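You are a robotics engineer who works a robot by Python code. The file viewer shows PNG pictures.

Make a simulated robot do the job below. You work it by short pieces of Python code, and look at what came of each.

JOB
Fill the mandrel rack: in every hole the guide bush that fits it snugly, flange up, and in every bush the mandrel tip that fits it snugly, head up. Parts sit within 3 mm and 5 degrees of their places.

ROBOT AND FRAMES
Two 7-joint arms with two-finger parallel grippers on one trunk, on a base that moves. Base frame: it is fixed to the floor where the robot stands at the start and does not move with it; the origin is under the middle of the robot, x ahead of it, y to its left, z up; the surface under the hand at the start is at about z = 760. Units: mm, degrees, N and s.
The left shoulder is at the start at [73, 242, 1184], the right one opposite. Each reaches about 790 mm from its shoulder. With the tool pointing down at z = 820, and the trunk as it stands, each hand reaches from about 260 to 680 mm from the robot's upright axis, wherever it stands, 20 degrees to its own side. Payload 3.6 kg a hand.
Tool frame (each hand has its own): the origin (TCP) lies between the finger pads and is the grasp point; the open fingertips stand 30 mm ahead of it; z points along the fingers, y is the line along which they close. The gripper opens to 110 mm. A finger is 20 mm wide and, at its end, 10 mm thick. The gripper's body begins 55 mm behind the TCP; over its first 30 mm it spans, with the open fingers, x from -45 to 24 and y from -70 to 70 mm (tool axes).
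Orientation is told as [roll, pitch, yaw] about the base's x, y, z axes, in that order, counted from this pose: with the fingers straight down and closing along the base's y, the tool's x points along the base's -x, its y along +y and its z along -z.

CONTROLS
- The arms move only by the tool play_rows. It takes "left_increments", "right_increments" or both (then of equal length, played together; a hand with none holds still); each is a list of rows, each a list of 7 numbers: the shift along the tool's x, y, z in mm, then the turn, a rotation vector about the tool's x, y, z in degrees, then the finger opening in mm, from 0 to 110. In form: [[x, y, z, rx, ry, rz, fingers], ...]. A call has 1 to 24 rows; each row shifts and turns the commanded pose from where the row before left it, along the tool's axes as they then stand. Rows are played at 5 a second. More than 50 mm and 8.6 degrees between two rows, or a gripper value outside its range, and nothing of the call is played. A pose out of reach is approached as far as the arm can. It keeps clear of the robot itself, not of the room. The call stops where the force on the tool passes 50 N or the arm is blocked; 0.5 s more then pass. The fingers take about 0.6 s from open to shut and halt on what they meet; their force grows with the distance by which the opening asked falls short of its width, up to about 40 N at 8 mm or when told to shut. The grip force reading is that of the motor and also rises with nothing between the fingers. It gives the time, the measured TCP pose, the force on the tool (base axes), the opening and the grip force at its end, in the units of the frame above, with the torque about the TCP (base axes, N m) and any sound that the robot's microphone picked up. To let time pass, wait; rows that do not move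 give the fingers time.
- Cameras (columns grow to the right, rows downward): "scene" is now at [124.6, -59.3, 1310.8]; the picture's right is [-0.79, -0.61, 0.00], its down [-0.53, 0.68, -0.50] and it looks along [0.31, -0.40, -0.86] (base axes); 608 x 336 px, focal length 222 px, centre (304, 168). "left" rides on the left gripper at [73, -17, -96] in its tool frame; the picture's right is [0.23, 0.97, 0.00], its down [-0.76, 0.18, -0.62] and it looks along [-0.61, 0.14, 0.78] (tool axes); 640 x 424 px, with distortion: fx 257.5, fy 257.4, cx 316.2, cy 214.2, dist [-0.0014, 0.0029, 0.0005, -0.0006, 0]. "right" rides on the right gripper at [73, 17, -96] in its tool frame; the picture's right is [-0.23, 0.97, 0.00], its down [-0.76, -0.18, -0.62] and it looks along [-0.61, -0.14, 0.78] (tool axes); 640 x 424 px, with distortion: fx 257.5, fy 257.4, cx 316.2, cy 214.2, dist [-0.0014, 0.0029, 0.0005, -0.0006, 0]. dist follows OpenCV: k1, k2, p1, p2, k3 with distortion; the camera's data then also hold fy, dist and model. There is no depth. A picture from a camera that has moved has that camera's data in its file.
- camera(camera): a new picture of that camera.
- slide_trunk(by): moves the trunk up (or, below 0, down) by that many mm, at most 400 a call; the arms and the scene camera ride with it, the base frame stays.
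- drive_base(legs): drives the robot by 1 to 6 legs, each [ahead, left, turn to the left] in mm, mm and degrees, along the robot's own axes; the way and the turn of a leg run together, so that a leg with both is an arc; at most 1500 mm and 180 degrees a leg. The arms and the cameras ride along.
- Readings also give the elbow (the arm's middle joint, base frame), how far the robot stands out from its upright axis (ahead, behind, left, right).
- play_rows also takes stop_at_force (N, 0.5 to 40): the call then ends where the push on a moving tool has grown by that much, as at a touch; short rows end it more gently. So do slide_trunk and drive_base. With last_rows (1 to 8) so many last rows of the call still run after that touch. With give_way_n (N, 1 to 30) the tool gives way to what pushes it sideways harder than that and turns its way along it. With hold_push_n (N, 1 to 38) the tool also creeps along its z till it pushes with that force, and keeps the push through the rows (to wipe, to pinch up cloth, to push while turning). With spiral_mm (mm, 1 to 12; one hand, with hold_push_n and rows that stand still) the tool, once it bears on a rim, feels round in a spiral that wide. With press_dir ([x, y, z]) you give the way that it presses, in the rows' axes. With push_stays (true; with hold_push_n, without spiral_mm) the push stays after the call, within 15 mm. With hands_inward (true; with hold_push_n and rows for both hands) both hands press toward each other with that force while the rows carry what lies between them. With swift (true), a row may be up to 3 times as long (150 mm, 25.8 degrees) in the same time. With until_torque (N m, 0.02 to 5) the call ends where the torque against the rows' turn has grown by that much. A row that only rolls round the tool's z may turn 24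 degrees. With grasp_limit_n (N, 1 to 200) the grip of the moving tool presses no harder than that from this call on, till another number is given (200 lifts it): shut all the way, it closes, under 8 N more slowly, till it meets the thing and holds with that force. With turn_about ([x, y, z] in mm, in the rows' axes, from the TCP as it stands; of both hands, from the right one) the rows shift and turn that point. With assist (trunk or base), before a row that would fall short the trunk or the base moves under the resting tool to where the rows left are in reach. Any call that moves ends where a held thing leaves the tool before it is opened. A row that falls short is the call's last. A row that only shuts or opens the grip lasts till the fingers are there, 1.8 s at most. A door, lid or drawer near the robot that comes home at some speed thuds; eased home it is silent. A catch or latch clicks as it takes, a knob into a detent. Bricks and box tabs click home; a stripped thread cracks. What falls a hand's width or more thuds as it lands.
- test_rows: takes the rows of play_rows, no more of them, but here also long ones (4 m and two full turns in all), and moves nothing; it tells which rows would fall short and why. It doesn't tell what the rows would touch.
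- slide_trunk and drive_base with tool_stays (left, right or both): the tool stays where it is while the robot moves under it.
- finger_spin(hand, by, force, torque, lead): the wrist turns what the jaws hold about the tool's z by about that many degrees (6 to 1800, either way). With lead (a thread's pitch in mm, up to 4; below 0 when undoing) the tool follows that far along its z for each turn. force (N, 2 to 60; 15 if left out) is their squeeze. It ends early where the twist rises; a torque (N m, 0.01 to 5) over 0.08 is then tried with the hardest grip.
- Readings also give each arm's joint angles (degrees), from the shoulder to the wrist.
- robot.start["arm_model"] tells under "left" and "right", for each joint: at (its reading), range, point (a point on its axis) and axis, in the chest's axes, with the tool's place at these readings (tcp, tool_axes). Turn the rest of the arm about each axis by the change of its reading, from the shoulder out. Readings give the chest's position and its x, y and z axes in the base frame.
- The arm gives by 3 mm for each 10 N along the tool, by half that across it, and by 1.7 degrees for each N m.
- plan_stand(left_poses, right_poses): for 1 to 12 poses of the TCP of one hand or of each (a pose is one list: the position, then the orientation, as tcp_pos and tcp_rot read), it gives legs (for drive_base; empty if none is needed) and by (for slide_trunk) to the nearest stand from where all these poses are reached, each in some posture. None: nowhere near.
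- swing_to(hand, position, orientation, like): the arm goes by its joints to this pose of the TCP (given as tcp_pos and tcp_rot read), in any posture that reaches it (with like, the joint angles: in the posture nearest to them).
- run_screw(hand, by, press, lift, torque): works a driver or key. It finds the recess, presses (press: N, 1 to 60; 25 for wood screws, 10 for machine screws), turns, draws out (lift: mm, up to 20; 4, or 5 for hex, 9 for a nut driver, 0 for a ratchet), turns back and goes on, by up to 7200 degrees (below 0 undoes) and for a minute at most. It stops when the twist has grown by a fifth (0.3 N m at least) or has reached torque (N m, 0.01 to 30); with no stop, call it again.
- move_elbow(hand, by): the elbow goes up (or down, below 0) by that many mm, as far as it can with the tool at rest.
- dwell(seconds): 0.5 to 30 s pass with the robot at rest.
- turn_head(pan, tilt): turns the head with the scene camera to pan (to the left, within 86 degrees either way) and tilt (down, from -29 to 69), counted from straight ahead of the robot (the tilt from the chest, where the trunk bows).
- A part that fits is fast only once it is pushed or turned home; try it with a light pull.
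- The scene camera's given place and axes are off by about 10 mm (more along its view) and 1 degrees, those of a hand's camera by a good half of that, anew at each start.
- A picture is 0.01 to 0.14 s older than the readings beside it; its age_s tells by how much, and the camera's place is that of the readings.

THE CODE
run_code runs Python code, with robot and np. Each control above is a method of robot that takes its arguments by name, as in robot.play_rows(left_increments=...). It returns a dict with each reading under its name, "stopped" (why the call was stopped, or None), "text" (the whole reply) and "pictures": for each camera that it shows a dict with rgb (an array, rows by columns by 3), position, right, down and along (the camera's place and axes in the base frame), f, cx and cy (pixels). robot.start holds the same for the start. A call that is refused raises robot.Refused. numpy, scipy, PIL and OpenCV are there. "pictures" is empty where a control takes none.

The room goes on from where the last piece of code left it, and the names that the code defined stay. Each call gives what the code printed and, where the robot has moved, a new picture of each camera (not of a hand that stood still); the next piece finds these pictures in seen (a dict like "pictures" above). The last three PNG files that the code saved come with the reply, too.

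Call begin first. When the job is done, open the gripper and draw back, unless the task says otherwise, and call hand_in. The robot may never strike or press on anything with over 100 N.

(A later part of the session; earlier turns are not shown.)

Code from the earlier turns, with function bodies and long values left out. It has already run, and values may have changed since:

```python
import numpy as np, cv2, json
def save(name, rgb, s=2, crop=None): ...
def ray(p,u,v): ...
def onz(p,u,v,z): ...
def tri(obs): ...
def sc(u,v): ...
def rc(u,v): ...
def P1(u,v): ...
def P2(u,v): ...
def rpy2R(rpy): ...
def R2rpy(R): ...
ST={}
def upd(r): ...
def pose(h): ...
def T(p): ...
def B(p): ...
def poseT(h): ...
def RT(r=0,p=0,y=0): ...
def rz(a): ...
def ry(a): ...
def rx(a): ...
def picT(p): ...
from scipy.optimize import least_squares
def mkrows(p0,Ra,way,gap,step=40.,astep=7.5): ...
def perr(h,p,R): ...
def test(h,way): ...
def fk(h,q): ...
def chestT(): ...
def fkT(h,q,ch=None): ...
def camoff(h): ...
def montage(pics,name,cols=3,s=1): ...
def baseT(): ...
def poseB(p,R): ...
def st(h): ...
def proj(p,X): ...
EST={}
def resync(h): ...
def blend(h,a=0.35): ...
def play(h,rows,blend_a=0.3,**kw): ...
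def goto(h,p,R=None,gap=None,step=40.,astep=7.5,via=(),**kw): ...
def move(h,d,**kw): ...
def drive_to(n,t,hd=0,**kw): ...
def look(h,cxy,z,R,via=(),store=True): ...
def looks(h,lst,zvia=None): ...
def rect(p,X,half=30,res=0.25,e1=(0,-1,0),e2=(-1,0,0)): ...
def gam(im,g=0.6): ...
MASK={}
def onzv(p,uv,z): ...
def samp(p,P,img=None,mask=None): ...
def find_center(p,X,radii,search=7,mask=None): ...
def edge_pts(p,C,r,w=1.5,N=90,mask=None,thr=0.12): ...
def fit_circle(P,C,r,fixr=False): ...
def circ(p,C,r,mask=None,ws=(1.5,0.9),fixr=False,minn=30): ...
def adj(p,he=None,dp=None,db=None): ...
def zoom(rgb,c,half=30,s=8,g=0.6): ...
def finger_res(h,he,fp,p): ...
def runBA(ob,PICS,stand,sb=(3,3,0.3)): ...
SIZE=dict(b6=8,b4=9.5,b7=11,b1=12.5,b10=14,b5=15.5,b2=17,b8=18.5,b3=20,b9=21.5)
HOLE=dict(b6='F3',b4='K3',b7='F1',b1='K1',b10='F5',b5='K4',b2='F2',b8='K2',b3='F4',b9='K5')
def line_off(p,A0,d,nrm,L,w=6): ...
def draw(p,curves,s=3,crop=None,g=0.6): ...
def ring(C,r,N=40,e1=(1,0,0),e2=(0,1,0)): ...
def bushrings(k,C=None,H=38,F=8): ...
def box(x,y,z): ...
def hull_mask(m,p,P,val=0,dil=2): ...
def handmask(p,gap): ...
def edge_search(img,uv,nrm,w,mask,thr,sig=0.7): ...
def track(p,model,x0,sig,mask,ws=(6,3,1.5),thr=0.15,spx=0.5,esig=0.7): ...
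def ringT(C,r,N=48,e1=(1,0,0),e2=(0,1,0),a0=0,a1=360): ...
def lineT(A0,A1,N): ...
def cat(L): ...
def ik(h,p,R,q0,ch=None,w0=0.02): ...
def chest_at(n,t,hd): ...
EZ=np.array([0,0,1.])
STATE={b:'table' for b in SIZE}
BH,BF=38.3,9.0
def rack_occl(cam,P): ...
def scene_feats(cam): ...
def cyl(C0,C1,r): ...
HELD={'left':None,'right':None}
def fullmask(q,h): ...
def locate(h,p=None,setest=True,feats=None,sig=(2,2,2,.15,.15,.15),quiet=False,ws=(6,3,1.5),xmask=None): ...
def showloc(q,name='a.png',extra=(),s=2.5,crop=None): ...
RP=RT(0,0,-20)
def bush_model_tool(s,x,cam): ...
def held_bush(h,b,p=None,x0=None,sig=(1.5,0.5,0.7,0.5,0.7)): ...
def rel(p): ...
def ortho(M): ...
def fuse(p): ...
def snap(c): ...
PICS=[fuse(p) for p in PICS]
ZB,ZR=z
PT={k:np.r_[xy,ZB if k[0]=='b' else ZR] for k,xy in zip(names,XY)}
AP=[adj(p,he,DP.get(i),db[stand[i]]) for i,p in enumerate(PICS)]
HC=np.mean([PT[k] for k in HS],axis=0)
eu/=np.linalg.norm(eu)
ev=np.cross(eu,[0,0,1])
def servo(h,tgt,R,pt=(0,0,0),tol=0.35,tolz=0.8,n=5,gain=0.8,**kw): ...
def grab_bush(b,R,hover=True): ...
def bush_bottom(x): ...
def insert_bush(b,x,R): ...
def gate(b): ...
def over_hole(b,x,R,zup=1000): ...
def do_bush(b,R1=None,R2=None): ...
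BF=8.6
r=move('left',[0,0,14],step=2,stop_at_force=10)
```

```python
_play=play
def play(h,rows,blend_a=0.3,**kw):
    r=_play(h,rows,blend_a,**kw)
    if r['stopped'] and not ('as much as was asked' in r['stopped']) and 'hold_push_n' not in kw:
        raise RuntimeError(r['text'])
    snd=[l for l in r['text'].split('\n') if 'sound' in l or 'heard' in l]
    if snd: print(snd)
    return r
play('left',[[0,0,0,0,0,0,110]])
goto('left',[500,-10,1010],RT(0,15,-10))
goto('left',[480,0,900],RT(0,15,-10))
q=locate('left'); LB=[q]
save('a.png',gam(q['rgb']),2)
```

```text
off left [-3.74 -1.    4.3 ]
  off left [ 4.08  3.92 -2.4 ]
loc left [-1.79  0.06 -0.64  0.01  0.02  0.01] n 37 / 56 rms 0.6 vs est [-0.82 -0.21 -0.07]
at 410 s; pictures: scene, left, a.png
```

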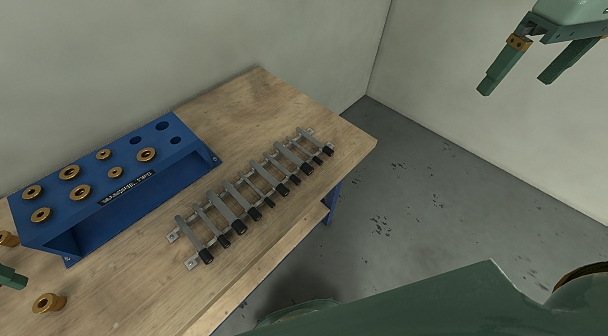

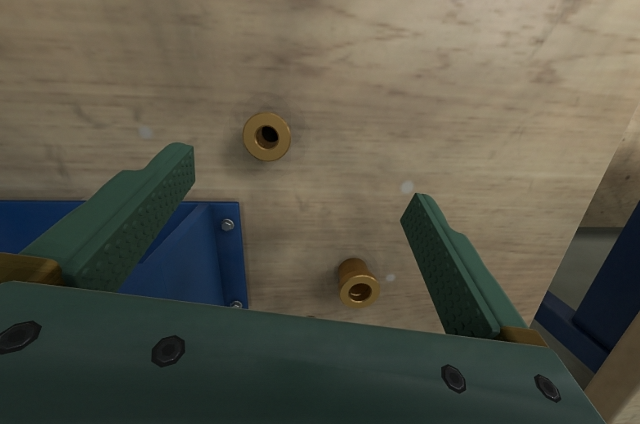

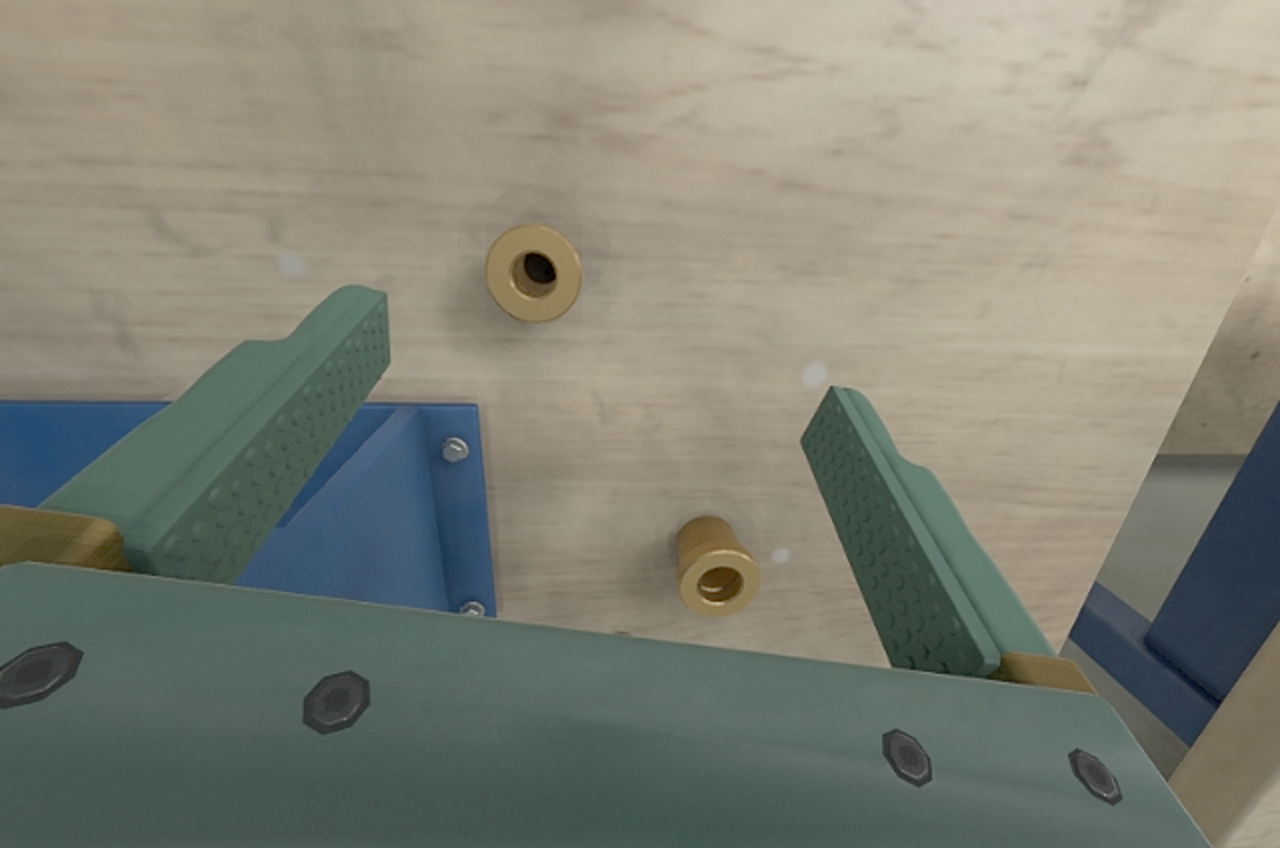

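```python
q=LB[0]; X=onz(q,267,136.5,ZB); C=find_center(q,X,[35.5/2,17.8/2],4); c=circ(q,C,35/2); c2=circ(q,C,17.5/2); print(C,c['C'],2*c['r'],2*c2['r'])
PT['b5']=c['C'].copy(); STATE['b5']='table'
GZ=19.5
def grab_bush(b,R,hover=True):
    h='left'
    goto(h,PT[b]+[0,0,GZ+17],R,blend_a=0)
    servo(h,PT[b]+[0,0,GZ+17],R,tol=1.5,tolz=2.5,n=2)
    goto(h,PT[b]+[0,0,GZ],R,blend_a=0)
    servo(h,PT[b]+[0,0,GZ],R,tol=0.9,tolz=0.8,n=4)
    r=play(h,[[0,0,0,0,0,0,0]],blend_a=0,grasp_limit_n=45)
    print('gap',ST['left_finger_gap'],'want',SIZE[b]+20,'grip',ST['left_grip_force'],'F',ST['left_ft_force'])
    q=locate(h,setest=False)
    x0=np.r_[q['R'].T@(PT[b]-q['tcp']),0,0]; print('by scene',x0)
    x0[1]=0
    STATE[b]='hand'
    move(h,[0,0,15],step=8); move(h,[0,0,45],step=15)
    x,im=held_bush(h,b,x0=x0,sig=(1,0.3,0.7,0.4,0.5))
    s=SIZE[b]; HELD[h]=[(x[:3],x[:3]+[0,0,BF],(s+20)/2),(x[:3],x[:3]+[0,0,BH],(s+12)/2)]
    print('gap',ST['left_finger_gap'],'F',ST['left_ft_force'])
    return x,im
def over_hole(b,x,R,zup=990):
    h='left'; k=HOLE[b]; p0,Ra=EST[h]; pt=bush_bottom(x); g=gate(b)
    tgt=PT[k]+[0,0,25]-R@pt
    goto(h,tgt,R,via=[([*g,900],Ra),([*g,zup],Ra),([tgt[0],tgt[1],zup],R)],step=22)
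    assert abs(ST['left_finger_gap']-(SIZE[b]+19))<1.2
    q,e=servo(h,PT[k]+[0,0,25],R,pt,tol=1.0,tolz=2,n=2)
    return q
def insert_bush(b,x,R):
    h='left';k=HOLE[b]
    x,im=held_bush(h,b,x0=x,sig=(1,0.3,0.3,0.4,0.5)); pt=bush_bottom(x)
    goto(h,PT[k]+[0,0,4]-R@pt,R,step=12,blend_a=0)
    for attempt in range(3):
        q,e=servo(h,PT[k]+[0,0,3],R,pt,tol=0.3,tolz=1.2,n=6)
        assert abs(ST['left_finger_gap']-(SIZE[b]+19))<1.2
        r=move(h,[0,0,-11],step=1.5,stop_at_force=5)
        q=locate(h,quiet=True); d=q['tcp']+q['R']@pt-PT[k]; print('bottom rel hole',d,'F',ST['left_ft_force'])
        if d[2]<-3: break
        move(h,[0,0,3.5-d[2]])
        x,im=held_bush(h,b,x0=x,sig=(1,0.3,0.5,0.6,1)); pt=bush_bottom(x)
    else:
        print('NOT IN'); return False
    depth=min(28.3,pt[2]-30.3-1.0)     # fingertips stay 1 mm over the rack
    for attempt in range(3):
        r=move(h,[0,0,-(depth+d[2])],step=2,stop_at_force=6)
        q=locate(h,quiet=True); d=q['tcp']+q['R']@pt-PT[k]; print('bottom rel hole',d,'F',ST['left_ft_force'])
        if d[2]<-depth+1.5: break
    else:
        print('NOT DOWN'); return False
    play(h,[[0,0,0,0,0,0,SIZE[b]+20+14]],blend_a=0); HELD[h]=None; STATE[b]='rack'
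    move(h,[0,0,50],step=20)
    q=locate(h,quiet=True)
    c=circ(q,PT[k]+[0,0,8.5],(SIZE[b]+18.1)/2,mask=q['mask'])
    if c: print('seated',b,k,c['C']-PT[k],2*c['r'])
    showloc(q,s=2)
    return True
h='left';b='b5';R1=RT(0,0,-25)
goto(h,PT[b]+[0,0,70],R1,gap=SIZE[b]+46); q=locate(h)
x,im=grab_bush(b,R1); save('b.png',im,0.6)
over_hole(b,x,RP)
```

```text
[460.71 -22.32 797.42] [460.86 -22.3  797.42] 35.30731249825677 15.908716276223714
loc left [ 0.5  -0.5   0.7   0.06 -0.07 -0.13] n 40 / 57 rms 0.59 vs est [ 0.36 -1.84  1.23]
  servo 0 e [2.21 1.78 1.73] ang [-0.11  0.07 -0.09] n 46 rms 0.48
  servo 1 e [0.29 0.13 0.32] ang [-0.15 -0.01 -0.  ] n 44 rms 0.48
  servo 0 e [-3.34 -0.08  4.84] ang [-0.06 -0.11 -0.02] n 41 rms 0.26
  servo 1 e [-1.04  0.71  1.71] ang [-0.05 -0.06 -0.16] n 42 rms 0.31
  off left [-2.58  0.82  4.92]
  servo 2 e [-0.53  0.1   0.07] ang [ 0.02 -0.08 -0.07] n 38 rms 0.35
  off left [-2.48  0.52  4.35]
gap 34.5 want 35.5 grip 39.5 F [0.0, 0.4, 1.9]
loc left [-0.61  0.72 -0.27  0.05 -0.06 -0.14] n 52 / 55 rms 0.3 vs est [-0.55  0.81 -0.4 ]
by scene [-2.81 -0.05 23.38  0.    0.  ]
held b5 [-3.16  0.02 23.97 -0.1  -0.55] n 78 81 rms 0.27 sd [0.16 0.08 0.26 0.17 0.16]
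gap 34.5 F [0.3, -0.6, -2.1]
  off left [4.45 2.87 2.01]
  servo 0 e [-2.99 -2.7  -1.97] ang [ 0.07 -0.08 -0.  ] n 235 rms 0.43
  servo 1 e [-0.32  0.19 -0.59] ang [ 0.08 -0.1   0.01] n 231 rms 0.43
at 429 s; pictures: scene, left, b.png
```

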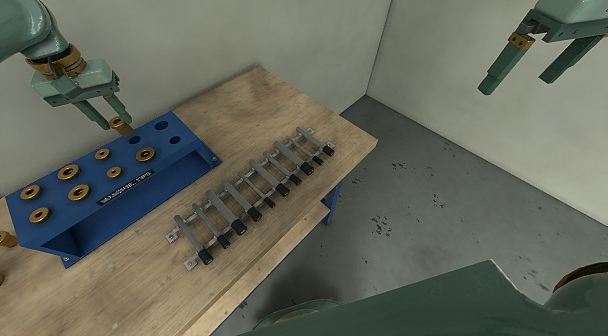

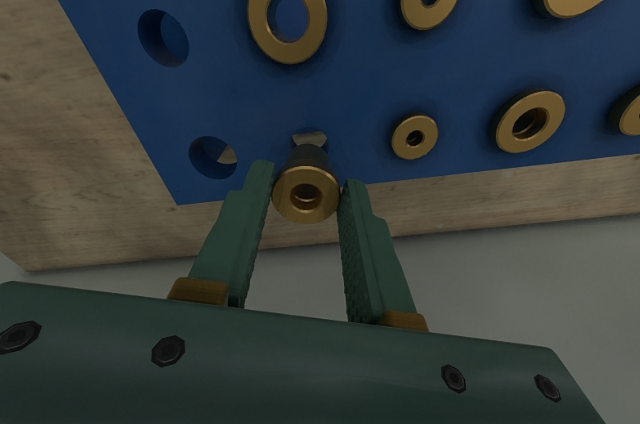

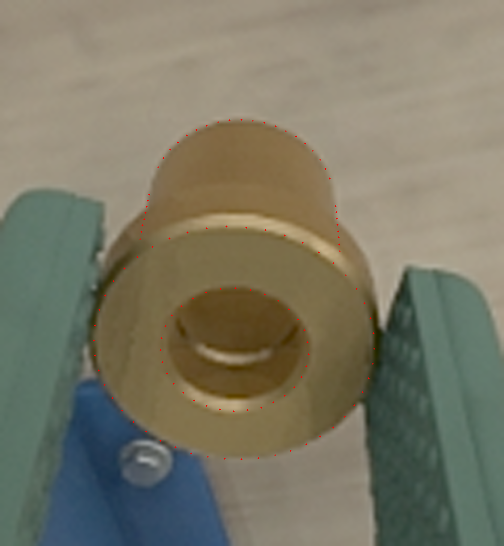

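```python
print(insert_bush('b5',x,RP))
```

```text
held b5 [-3.24 -0.01 24.02 -0.17 -0.55] n 70 78 rms 0.33 sd [0.13 0.08 0.2  0.19 0.16]
  servo 0 e [-0.1   0.55 -1.26] ang [ 0.04 -0.08 -0.01] n 201 rms 0.45
  servo 1 e [ 0.09 -0.04 -1.18] ang [ 0.09 -0.14  0.  ] n 201 rms 0.44
STOPPED left stopped in row 7 (left hand): the force on the tool changed by as much as was asked; the commanded pose now lies on the row's line, as far along as the tool got
bottom rel hole [-0.09  0.14 -2.4 ] F [0.4, -1.6, -1.1]
held b5 [-1.59  0.17 23.28  0.05 -2.9 ] n 46 64 rms 0.56 sd [0.19 0.15 0.31 0.28 0.2 ]
  servo 0 e [ 0.29  0.13 -0.61] ang [ 0.18  0.08 -0.06] n 200 rms 0.45
  servo 1 e [ 0.3   0.15 -0.59] ang [ 0.18  0.08 -0.06] n 201 rms 0.45
  servo 2 e [ 0.25 -0.22  1.03] ang [ 0.19  0.05 -0.06] n 195 rms 0.45
  servo 3 e [-0.61  0.87  1.  ] ang [0.38 0.1  0.16] n 230 rms 0.37
  servo 4 e [ 0.17 -0.66 -0.66] ang [ 0.18  0.06 -0.06] n 205 rms 0.44
  servo 5 e [ 0.2 -0.6 -0.7] ang [ 0.19  0.06 -0.05] n 203 rms 0.44
  servo 6 e [-0.28 -0.16 -0.57] ang [ 0.2   0.05 -0.03] n 202 rms 0.45
bottom rel hole [ 0.58 -0.21 -8.96] F [0.6, -0.8, -1.5]
bottom rel hole [  0.43  -0.34 -27.32] F [0.3, 0.5, -1.9]
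seated b5 K4 [-0.21 -0.32  8.5 ] 35.59890519208432
True
at 449 s; pictures: scene, left, a.png
```

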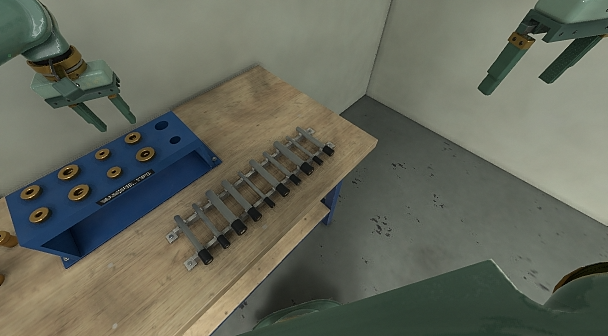

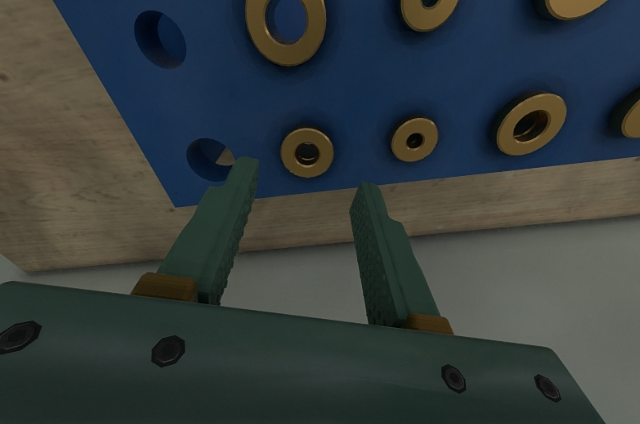

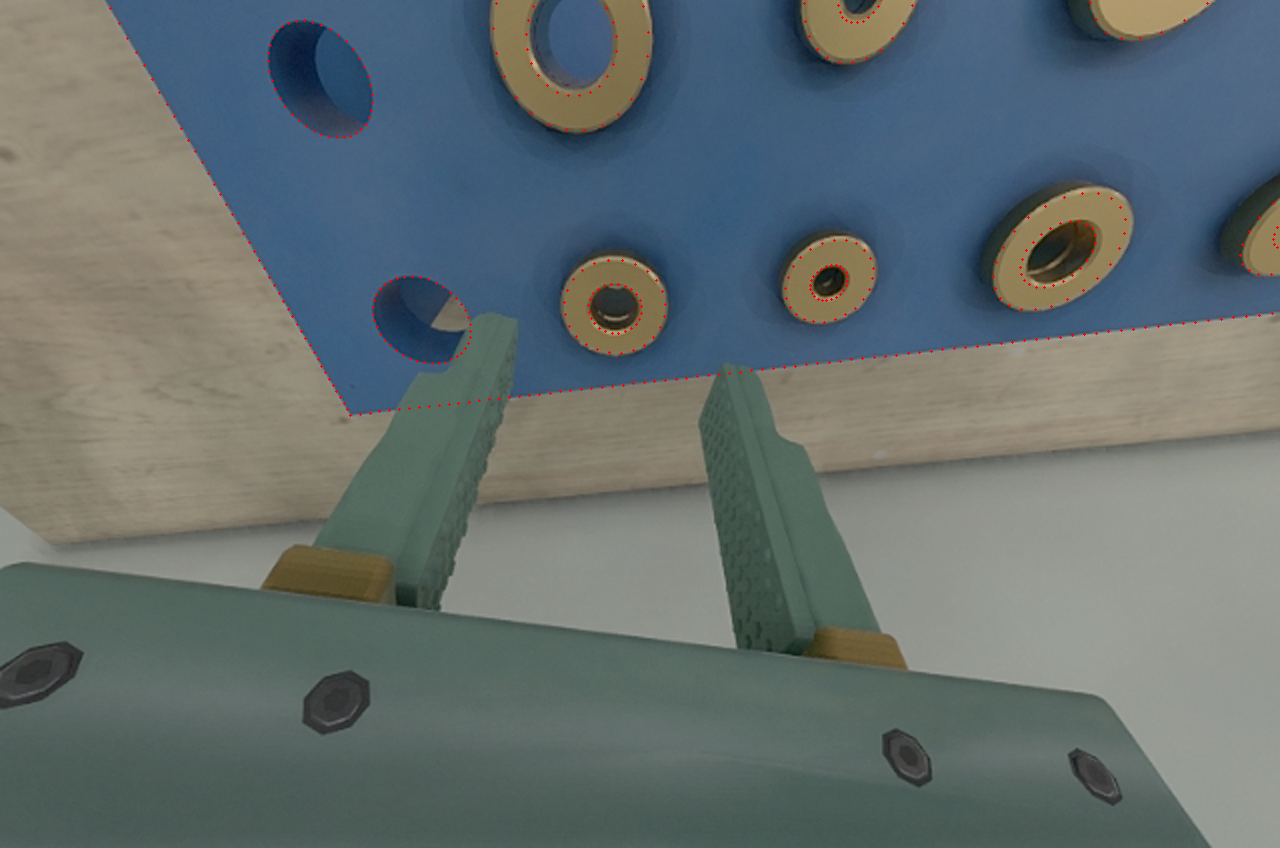

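```python
def grab_bush(b,R,hover=True):
    h='left'; sg=(1.5,1.5,0.25,.08,.08,.08)
    goto(h,PT[b]+[0,0,GZ+17],R,blend_a=0)
    servo(h,PT[b]+[0,0,GZ+17],R,tol=1.5,tolz=2.5,n=2,sig=sg)
    goto(h,PT[b]+[0,0,GZ],R,blend_a=0)
    servo(h,PT[b]+[0,0,GZ],R,tol=0.9,tolz=1.0,n=4,sig=sg)
    r=play(h,[[0,0,0,0,0,0,0]],blend_a=0,grasp_limit_n=45)
    print('gap',ST['left_finger_gap'],'want',SIZE[b]+20,'grip',ST['left_grip_force'],'F',ST['left_ft_force'])
    q=locate(h,setest=False,sig=sg)
    x0=np.r_[q['R'].T@(PT[b]-q['tcp']),0,0]; print('by scene',x0)
    x0[1]=0
    STATE[b]='hand'
    move(h,[0,0,15],step=8); move(h,[0,0,45],step=15)
    x,im=held_bush(h,b,x0=x0,sig=(1,0.3,0.7,0.4,0.5))
    s=SIZE[b]; HELD[h]=[(x[:3],x[:3]+[0,0,BF],(s+20)/2),(x[:3],x[:3]+[0,0,BH],(s+12)/2)]
    print('gap',ST['left_finger_gap'],'F',ST['left_ft_force'])
    return x,im
GZ=20.5
print(do_bush('b10',RT(0,0,0)))
```

```text
loc left [ 0.08 -0.53 -0.85  0.1   0.13 -0.07] n 68 / 80 rms 0.45 vs est [-1.35 -0.62 -1.48]
  servo 0 e [-0.35 -0.09 -1.17] ang [0.16 0.06 0.14] n 69 rms 0.46
  servo 0 e [-0.56  0.25  0.7 ] ang [-0.3  -0.3  -0.38] n 68 rms 0.5
gap 32.9 want 34 grip 40.4 F [-1.6, 0.2, 1.4]
loc left [-0.59  0.18 -0.93  0.   -0.02 -0.03] n 53 / 74 rms 0.52 vs est [ 0.36 -0.1   0.3 ]
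by scene [ 0.78  0.22 20.11  0.    0.  ]
held b10 [ 0.29 -0.04 20.37  0.2  -0.64] n 81 85 rms 0.26 sd [0.15 0.07 0.25 0.16 0.15]
gap 32.9 F [-0.3, 0.1, -2.1]
  servo 0 e [-0.82 -1.38 -1.31] ang [ 0.27 -0.22  0.54] n 238 rms 0.55
  servo 1 e [-0.53 -0.94 -0.29] ang [-0.09  0.09  0.04] n 240 rms 0.54
  servo 2 e [ 0.54 -0.03  0.16] ang [-0.1   0.1   0.04] n 236 rms 0.55
held b10 [ 0.42 -0.04 20.09  0.2  -0.5 ] n 81 85 rms 0.29 sd [0.13 0.07 0.2  0.17 0.15]
  servo 0 e [-0.19  0.95  0.17] ang [-0.1   0.16  0.08] n 199 rms 0.56
  servo 1 e [ 0.07 -0.27  0.22] ang [-0.12  0.16  0.06] n 198 rms 0.55
bottom rel hole [ 0.57  0.73 -8.21] F [0.2, -0.8, -1.3]
bottom rel hole [  0.67   0.28 -26.27] F [-0.4, 0.2, -1.6]
seated b10 F5 [0.42 0.78 8.5 ] 33.89356362641608
True
at 480 s; pictures: scene, left, b.png, a.png
```

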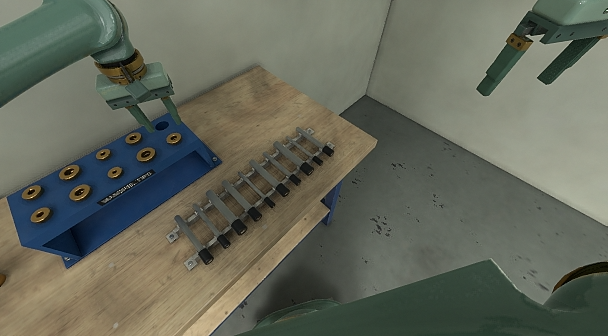

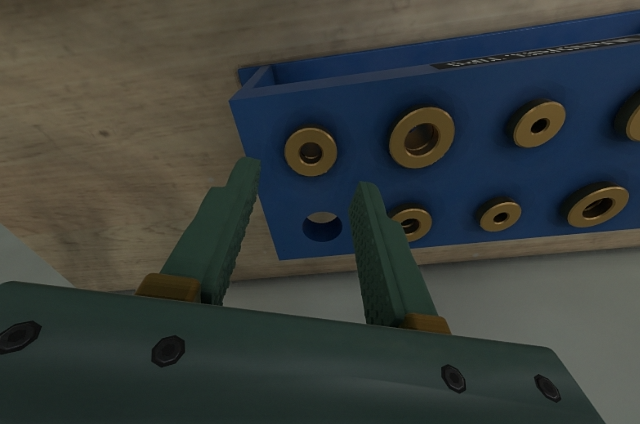

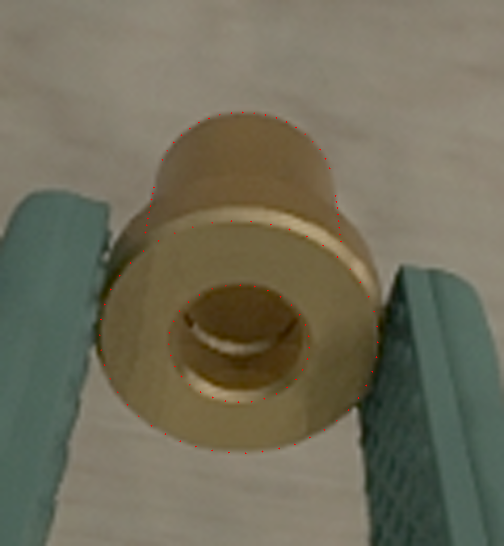

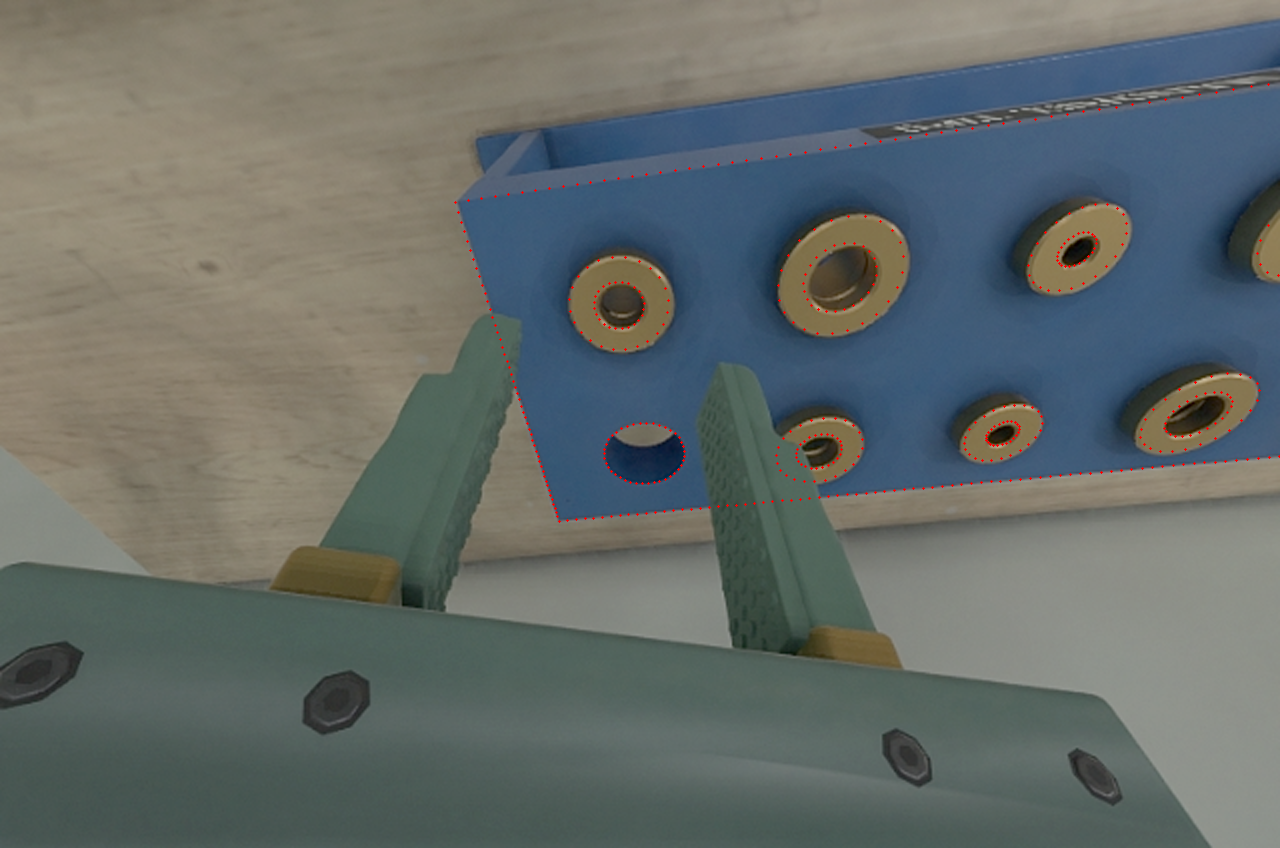

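```python
def scene_feats(cam):
    L=[]
    for b,s in SIZE.items():
        k=HOLE[b]
        if STATE[b]=='table':
            if np.linalg.norm(PT[b]-cam)<380: L+=[ringT(PT[b],(s+18.1)/2,36),ringT(PT[b],(s+2.3)/2,24)]
        if STATE[b]=='rack':
            L.append(ringT(PT[k]+8.1*EZ,(s+19.8)/2,32))
        else: L.append(ringT(PT[k],(s+12.35)/2,40))
    c=[HC+a*184.7*eu+b_*71.85*ev for a,b_ in[(-1,-1),(1,-1),(1,1),(-1,1)]]
    L+=[lineT(c[0],c[1],110),lineT(c[1],c[2],60),lineT(c[2],c[3],110),lineT(c[3],c[0],60)]
    P,Tn=cat(L); d=cam-P; dist=np.linalg.norm(d,axis=1)
    keep=~rack_occl(cam,P)&(d[:,2]/dist>0.3)&(dist<450)
    return P[keep],Tn[keep]
q=locate('left')
print(do_bush('b9',RT(0,0,-10)))
```

```text
loc left [ 1.08 -0.13 -0.69  0.03 -0.19  0.  ] n 359 / 375 rms 0.29 vs est [-0.36 -1.51 -0.63]
  off left [-1.01  4.37 -3.22]
loc left [ 0.02 -0.42 -1.9  -0.03  0.   -0.  ] n 42 / 49 rms 0.45 vs est [ 0.3  -1.28 -1.43]
  servo 0 e [ 0.84  2.38 -2.36] ang [ 0.07 -0.09  0.05] n 44 rms 0.35
  servo 1 e [-0.43 -0.93 -1.36] ang [ 0.06 -0.04  0.07] n 47 rms 0.34
  servo 0 e [-0.79 -0.07 -1.52] ang [-0.01 -0.17  0.07] n 51 rms 0.31
  servo 1 e [ 0.35 -0.03  0.12] ang [-0.05 -0.16  0.1 ] n 51 rms 0.28
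gap 40.4 want 41.5 grip 39.8 F [1.0, -0.8, 2.2]
loc left [-0.08  0.36 -0.04  0.    0.    0.  ] n 37 / 39 rms 0.32 vs est [ 0.13 -0.02  0.73]
by scene [-0.26  0.03 21.11  0.    0.  ]
held b9 [-0.37  0.01 21.23  0.   -0.51] n 77 79 rms 0.26 sd [0.13 0.08 0.21 0.18 0.15]
gap 40.4 F [0.1, -0.5, -2.8]
  servo 0 e [-3.75 -0.86 -0.05] ang [ 0.04  0.26 -0.32] n 192 rms 0.31
  servo 1 e [0.38 0.88 0.65] ang [ 0.01  0.25 -0.35] n 199 rms 0.29
held b9 [-0.48 -0.01 21.27  0.11 -0.45] n 68 77 rms 0.38 sd [0.12 0.09 0.19 0.2  0.16]
  servo 0 e [-0.81 -0.27  0.11] ang [-0.06  0.22  0.13] n 159 rms 0.34
  servo 1 e [-0.57  0.91 -0.6 ] ang [-0.06  0.22  0.15] n 157 rms 0.34
  servo 2 e [ 0.35  0.67 -0.93] ang [-0.06  0.23  0.13] n 161 rms 0.34
  servo 3 e [ 0.56  0.32 -0.55] ang [-0.08  0.24  0.13] n 162 rms 0.35
  servo 4 e [ 0.78 -0.08 -0.19] ang [-0.09  0.22  0.13] n 162 rms 0.33
  servo 5 e [-0.49 -0.43  0.13] ang [-0.06  0.22  0.12] n 163 rms 0.33
  servo 6 e [-0.3  -0.84  0.5 ] ang [-0.06  0.21  0.12] n 165 rms 0.35
bottom rel hole [ 0.42  0.04 -8.06] F [-1.0, -1.2, -1.4]
bottom rel hole [  0.68  -0.04 -27.61] F [-1.1, -3.0, -1.5]
seated b9 K5 [0.03 0.22 8.5 ] 41.5235961572455
True
at 517 s; pictures: scene, left, b.png, a.png
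```

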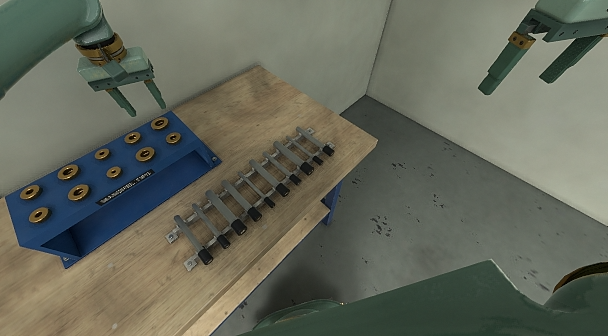

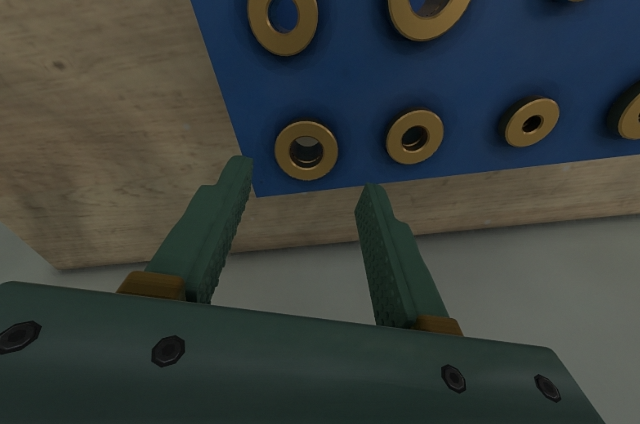

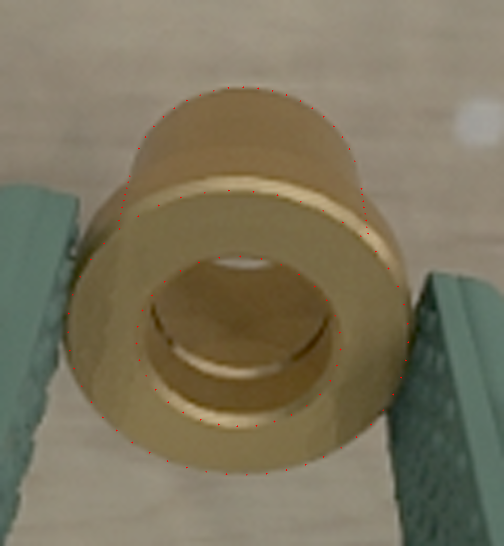

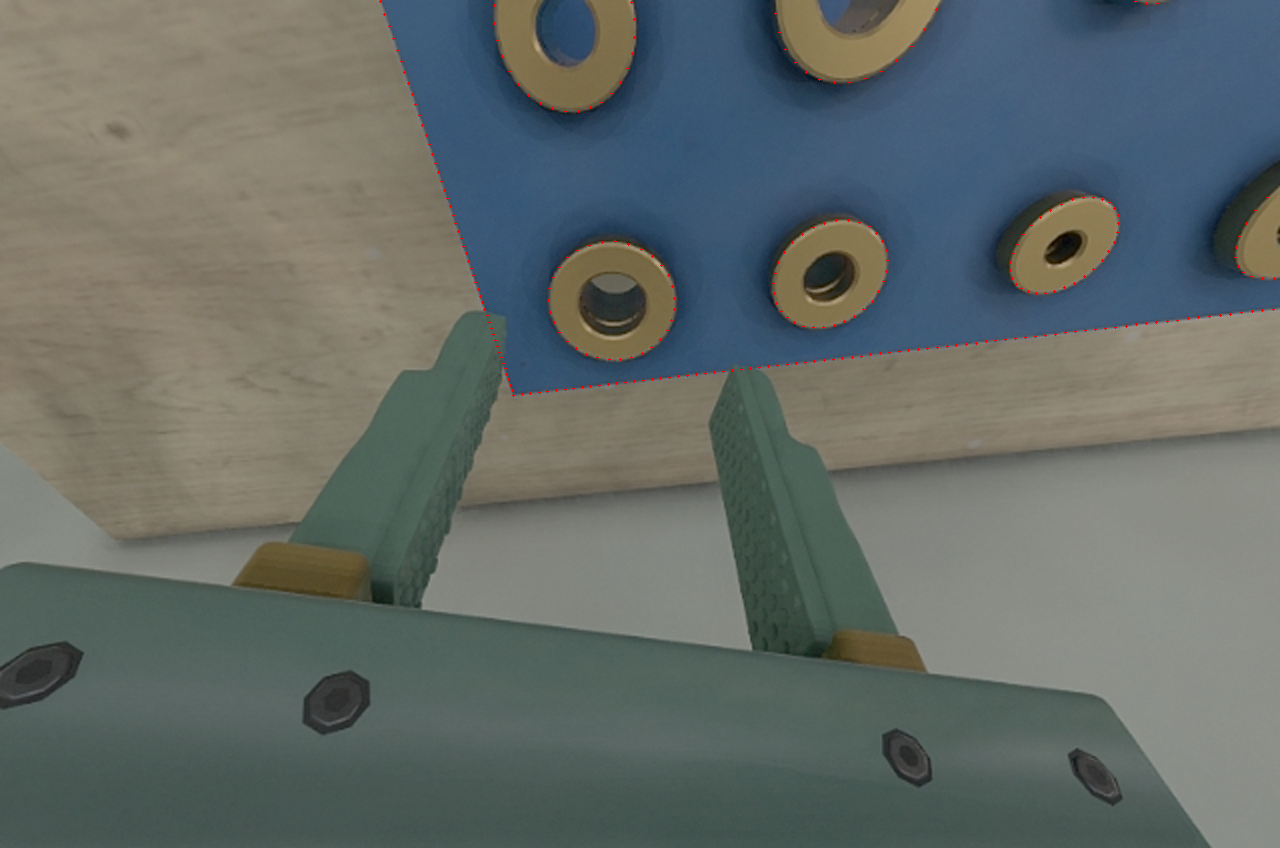

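```python
TS=[14,11,20,17,8,18.5,12.5,21.5,9.5,15.5]
# head end-face centres in the low views 26/27 and head tops in the top views
lab27={14:(538,94),11:(453,87),20:(372,83),17:(288,77),8:(205,68),18.5:(118,67),12.5:(35,58)}
lab26={15.5:(109,64),9.5:(196,68),21.5:(275,77),12.5:(359,80),18.5:(444,88),8:(525,91),17:(619,99)}
for s in (17,8,18.5,12.5): print(s,tri([(AP[27],*lab27[s]),(AP[26],*lab26[s])]))
save('a.png',draw(AP[24],[],4,(150,20,480,290)),1)
save('b.png',draw(AP[27],[],4,(170,40,500,290)),1)
```

```text
17 (array([ 304.23, -435.87,  785.47]), [np.float64(0.7519603765611627), np.float64(0.7519603765610621)])
8 (array([ 305.89, -484.24,  780.42]), [np.float64(0.2941313394449461), np.float64(0.29413133944504405)])
18.5 (array([ 306.45, -531.72,  785.22]), [np.float64(0.8195182553084454), np.float64(0.819518255308576)])
12.5 (array([ 306.91, -579.23,  782.84]), [np.float64(0.5127376094209517), np.float64(0.5127376094209019)])
at 517 s; pictures: a.png, b.png
```

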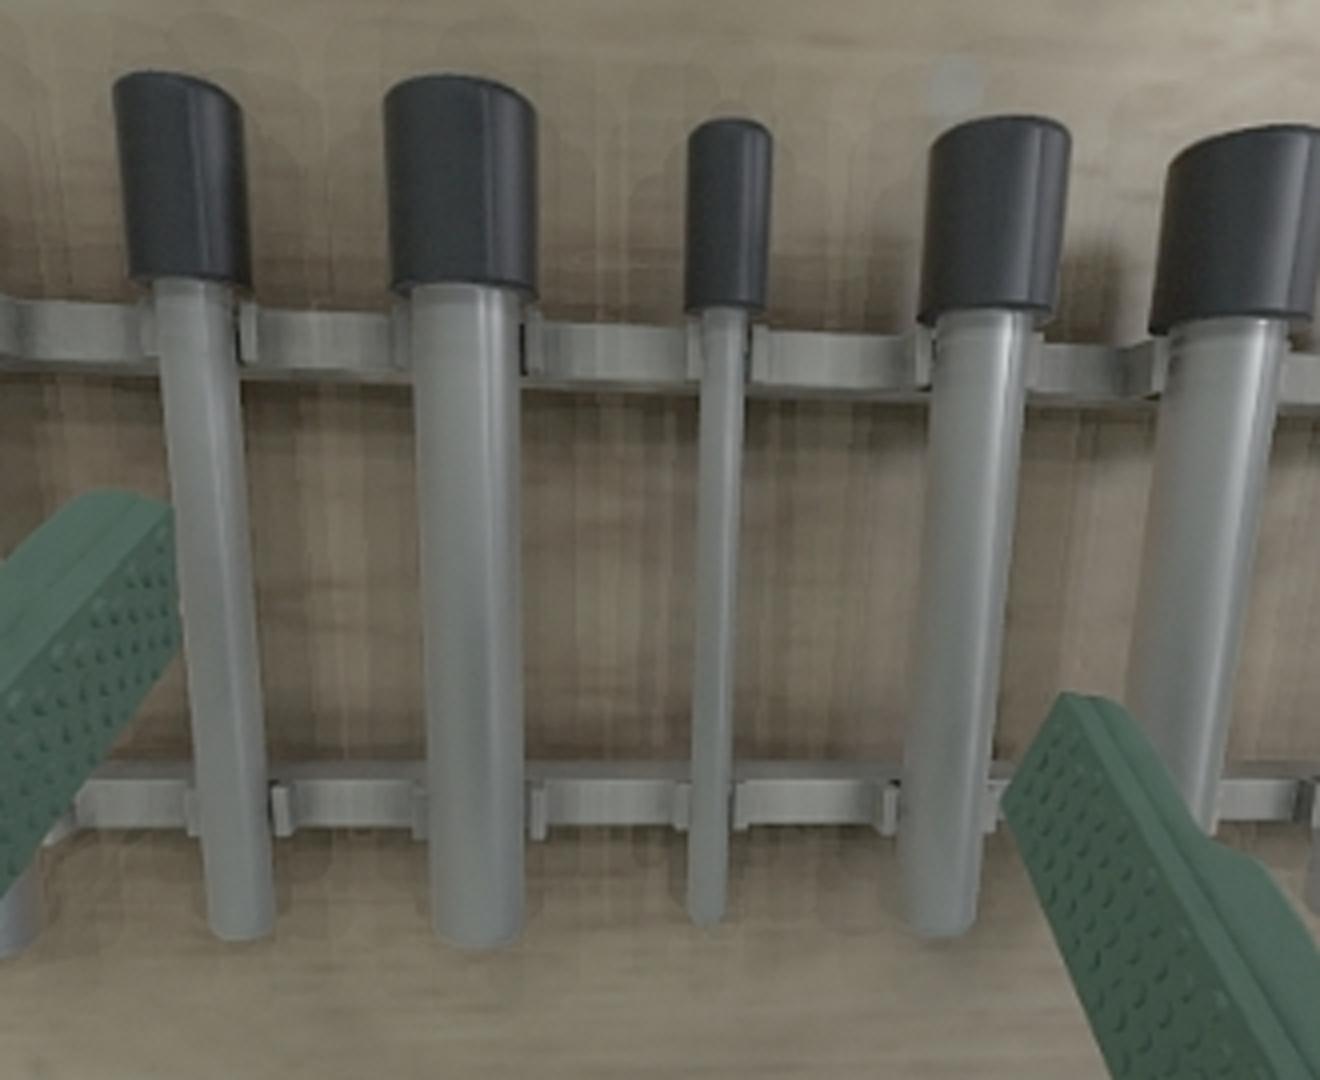

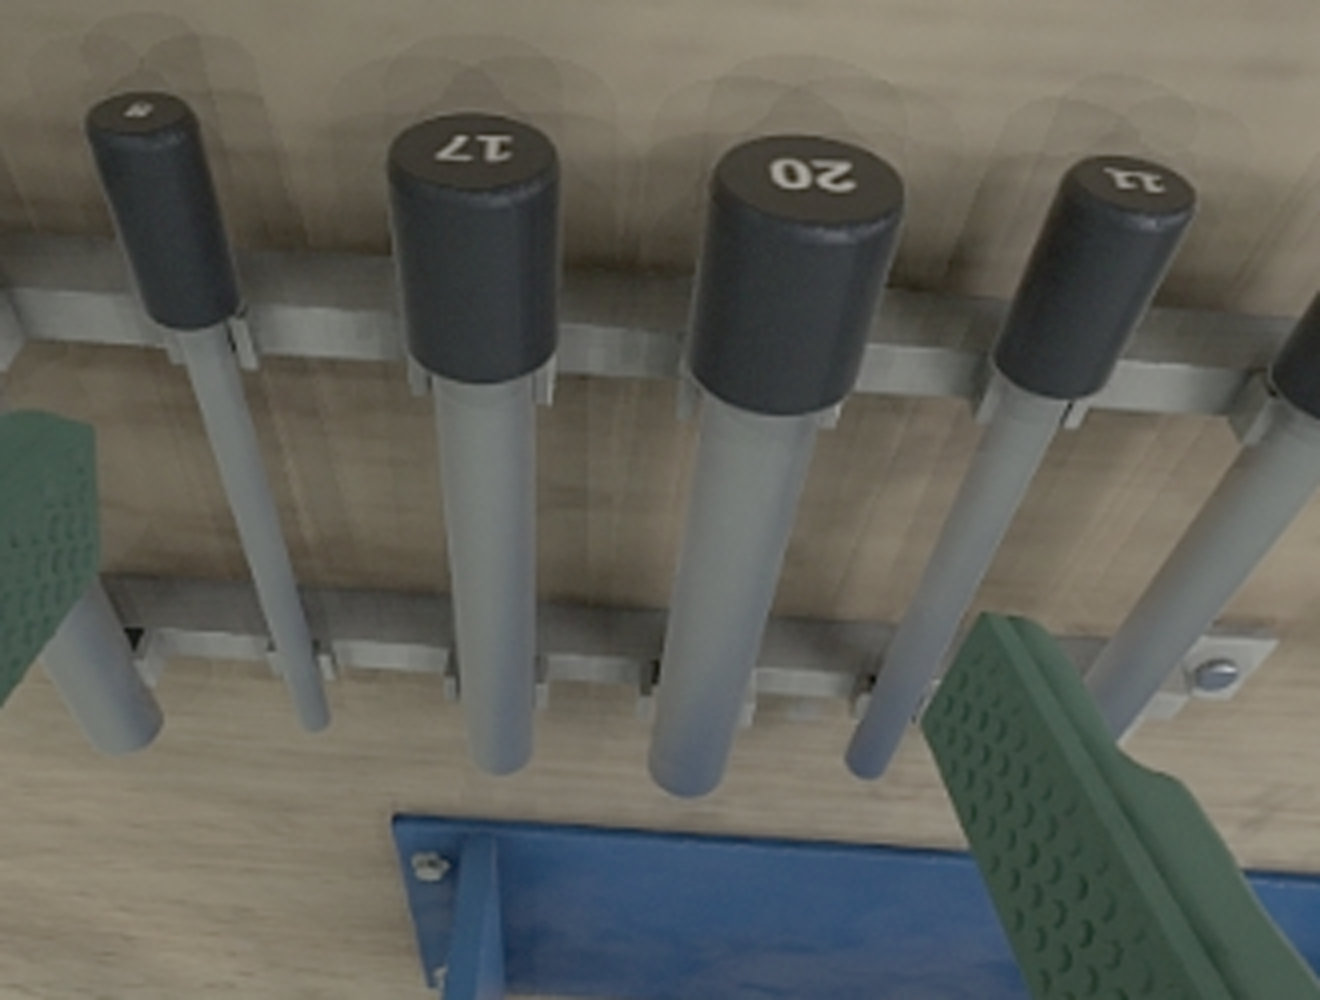

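```python
def cyl_edges(cam,C0,a,r,s0,s1,N,cap0=False,cap1=False,ch=0.7):
    """silhouette of a cylinder along a from s0 to s1; outer silhouettes of its ends on request"""
    v=cam-C0; va=v@a; w=v-va*a; D=np.linalg.norm(w); e1=w/D; e2=np.cross(a,e1)
    al=np.arccos(min(r/D,0.99)); L=[]
    for sg in(-1,1):
        o=r*(np.cos(al)*e1+sg*np.sin(al)*e2); L.append(lineT(C0+o+(s0+2.5)*a,C0+o+(s1-2.5)*a,N))
    if cap0:
        mid=180 if va<s0 else 0
        L.append(ringT(C0+s0*a,r-ch*0.5,12,e1,e2,mid-55,mid+65))
    if cap1:
        mid=180 if va>s1 else 0
        L.append(ringT(C0+s1*a,r-ch*0.5,12,e1,e2,mid-55,mid+65))
    return L
def tip_edges(cam,C0,a,s,HL,TL,dh=6,parts='hs'):
    L=[]
    if 'h' in parts: L+=cyl_edges(cam,C0,a,(s+dh)/2,0,HL,10,cap0=True)
    if 'j' in parts:
        v=cam-C0; w=v-(v@a)*a; e1=w/np.linalg.norm(w); e2=np.cross(a,e1)
        L.append(ringT(C0+HL*a,(s+dh)/2-0.3,8,e1,e2,-40,50) if v@a<HL else ringT(C0+HL*a,s/2,8,e1,e2,-40,50))
    if 's' in parts: L+=cyl_edges(cam,C0,a,s/2,HL+14,TL,24,cap1=True)
    return cat(L)
ids=[22,23,24,25,26,27]
def tipC(x,j): 
    a=np.array([np.cos(np.radians(x[4]+x[25+j])),np.sin(np.radians(x[4]+x[25+j])),0]); return np.array([x[5+j],x[15+j],x[3]+TS[j]/2]),a
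x=np.r_[32,155,6,776.5,0.9,[302.5+0.75*j for j in range(10)],[-292-47.9*j for j in range(10)],np.zeros(10),np.zeros(36)]
x0=x.copy(); sg=np.r_[3,8,1,3,1,[3]*10,[3]*10,[0.3]*10,[.5,.5,.5,.06,.06,.06]*6]
def tmodel(x,a_):
    q=adj(PICS[ids[a_]],None,x[35+6*a_:41+6*a_])
    return (q,)+cat([tip_edges(q['position'],*tipC(x,j),TS[j],x[0],x[1],x[2],'hjs') for j in range(10)])
IM=[np.sqrt(PICS[i]['rgb'].astype(np.float32)) for i in ids]
for w in (6,4,2.5,1.5):
    D=[]
    for a_ in range(6):
        q,P,Tn=tmodel(x,a_); uv=proj(q,P); t=proj(q,P+.1*Tn)-uv;t/=np.linalg.norm(t,axis=1)[:,None]; nrm=np.c_[-t[:,1],t[:,0]]
        e,good=edge_search(IM[a_],np.clip(uv,-5,700),nrm,w,MASK['left'],0.15); good&=np.linalg.norm(P-q['position'],axis=1)<300
        D.append((e[good],nrm[good],good))
    def f(x):
        r=[]
        for a_ in range(6):
            q,P,_=tmodel(x,a_); e,n_,g=D[a_]; r.append(((proj(q,P[g])-e)*n_).sum(1)/0.5)
        r=np.concatenate(r); c=max(.6,w/3)/.5*.6
        return np.r_[np.sign(r)*c*np.sqrt(np.log1p((r/c)**2)),(x-x0)/sg]
    x=least_squares(f,x,x_scale=sg,max_nfev=8).x
    print(w,x[:5])
print(x[5:15],x[15:25],x[25:35],x[35:].reshape(6,6),sep='\n')
XT=x.copy()
for a_,nm in((2,'a.png'),(5,'b.png')):
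    q,P,_=tmodel(x,a_); save(nm,draw(q,[P],3,(100,10,600,290)),1)
```

```text
6 [ 29.63 151.29   7.03 777.94   0.74]
4 [ 29.54 148.7    7.09 778.2    0.75]
2.5 [ 29.5  148.34   7.08 778.5    0.76]
1.5 [ 29.5  148.43   7.09 778.47   0.76]
[302.06 302.82 303.54 304.25 304.93 305.65 306.31 306.95 307.54 308.15]
[-297.14 -343.97 -389.66 -436.45 -484.36 -531.18 -578.01 -624.92 -670.69 -717.56]
[ 0.13  0.14  0.1   0.02 -0.03 -0.04 -0.06 -0.03 -0.1  -0.15]
[[-0.57 -0.17 -0.12  0.02  0.06  0.04]
 [ 0.78 -0.22  0.22 -0.    0.03  0.01]
 [-0.18  0.64 -0.11  0.04  0.07 -0.05]
 [ 0.61 -0.13 -0.32  0.06  0.04 -0.02]
 [-0.1   0.81  0.65  0.03 -0.1  -0.04]
 [-0.34 -0.97 -0.38  0.03 -0.1   0.03]]
at 517 s; pictures: a.png, b.png
```

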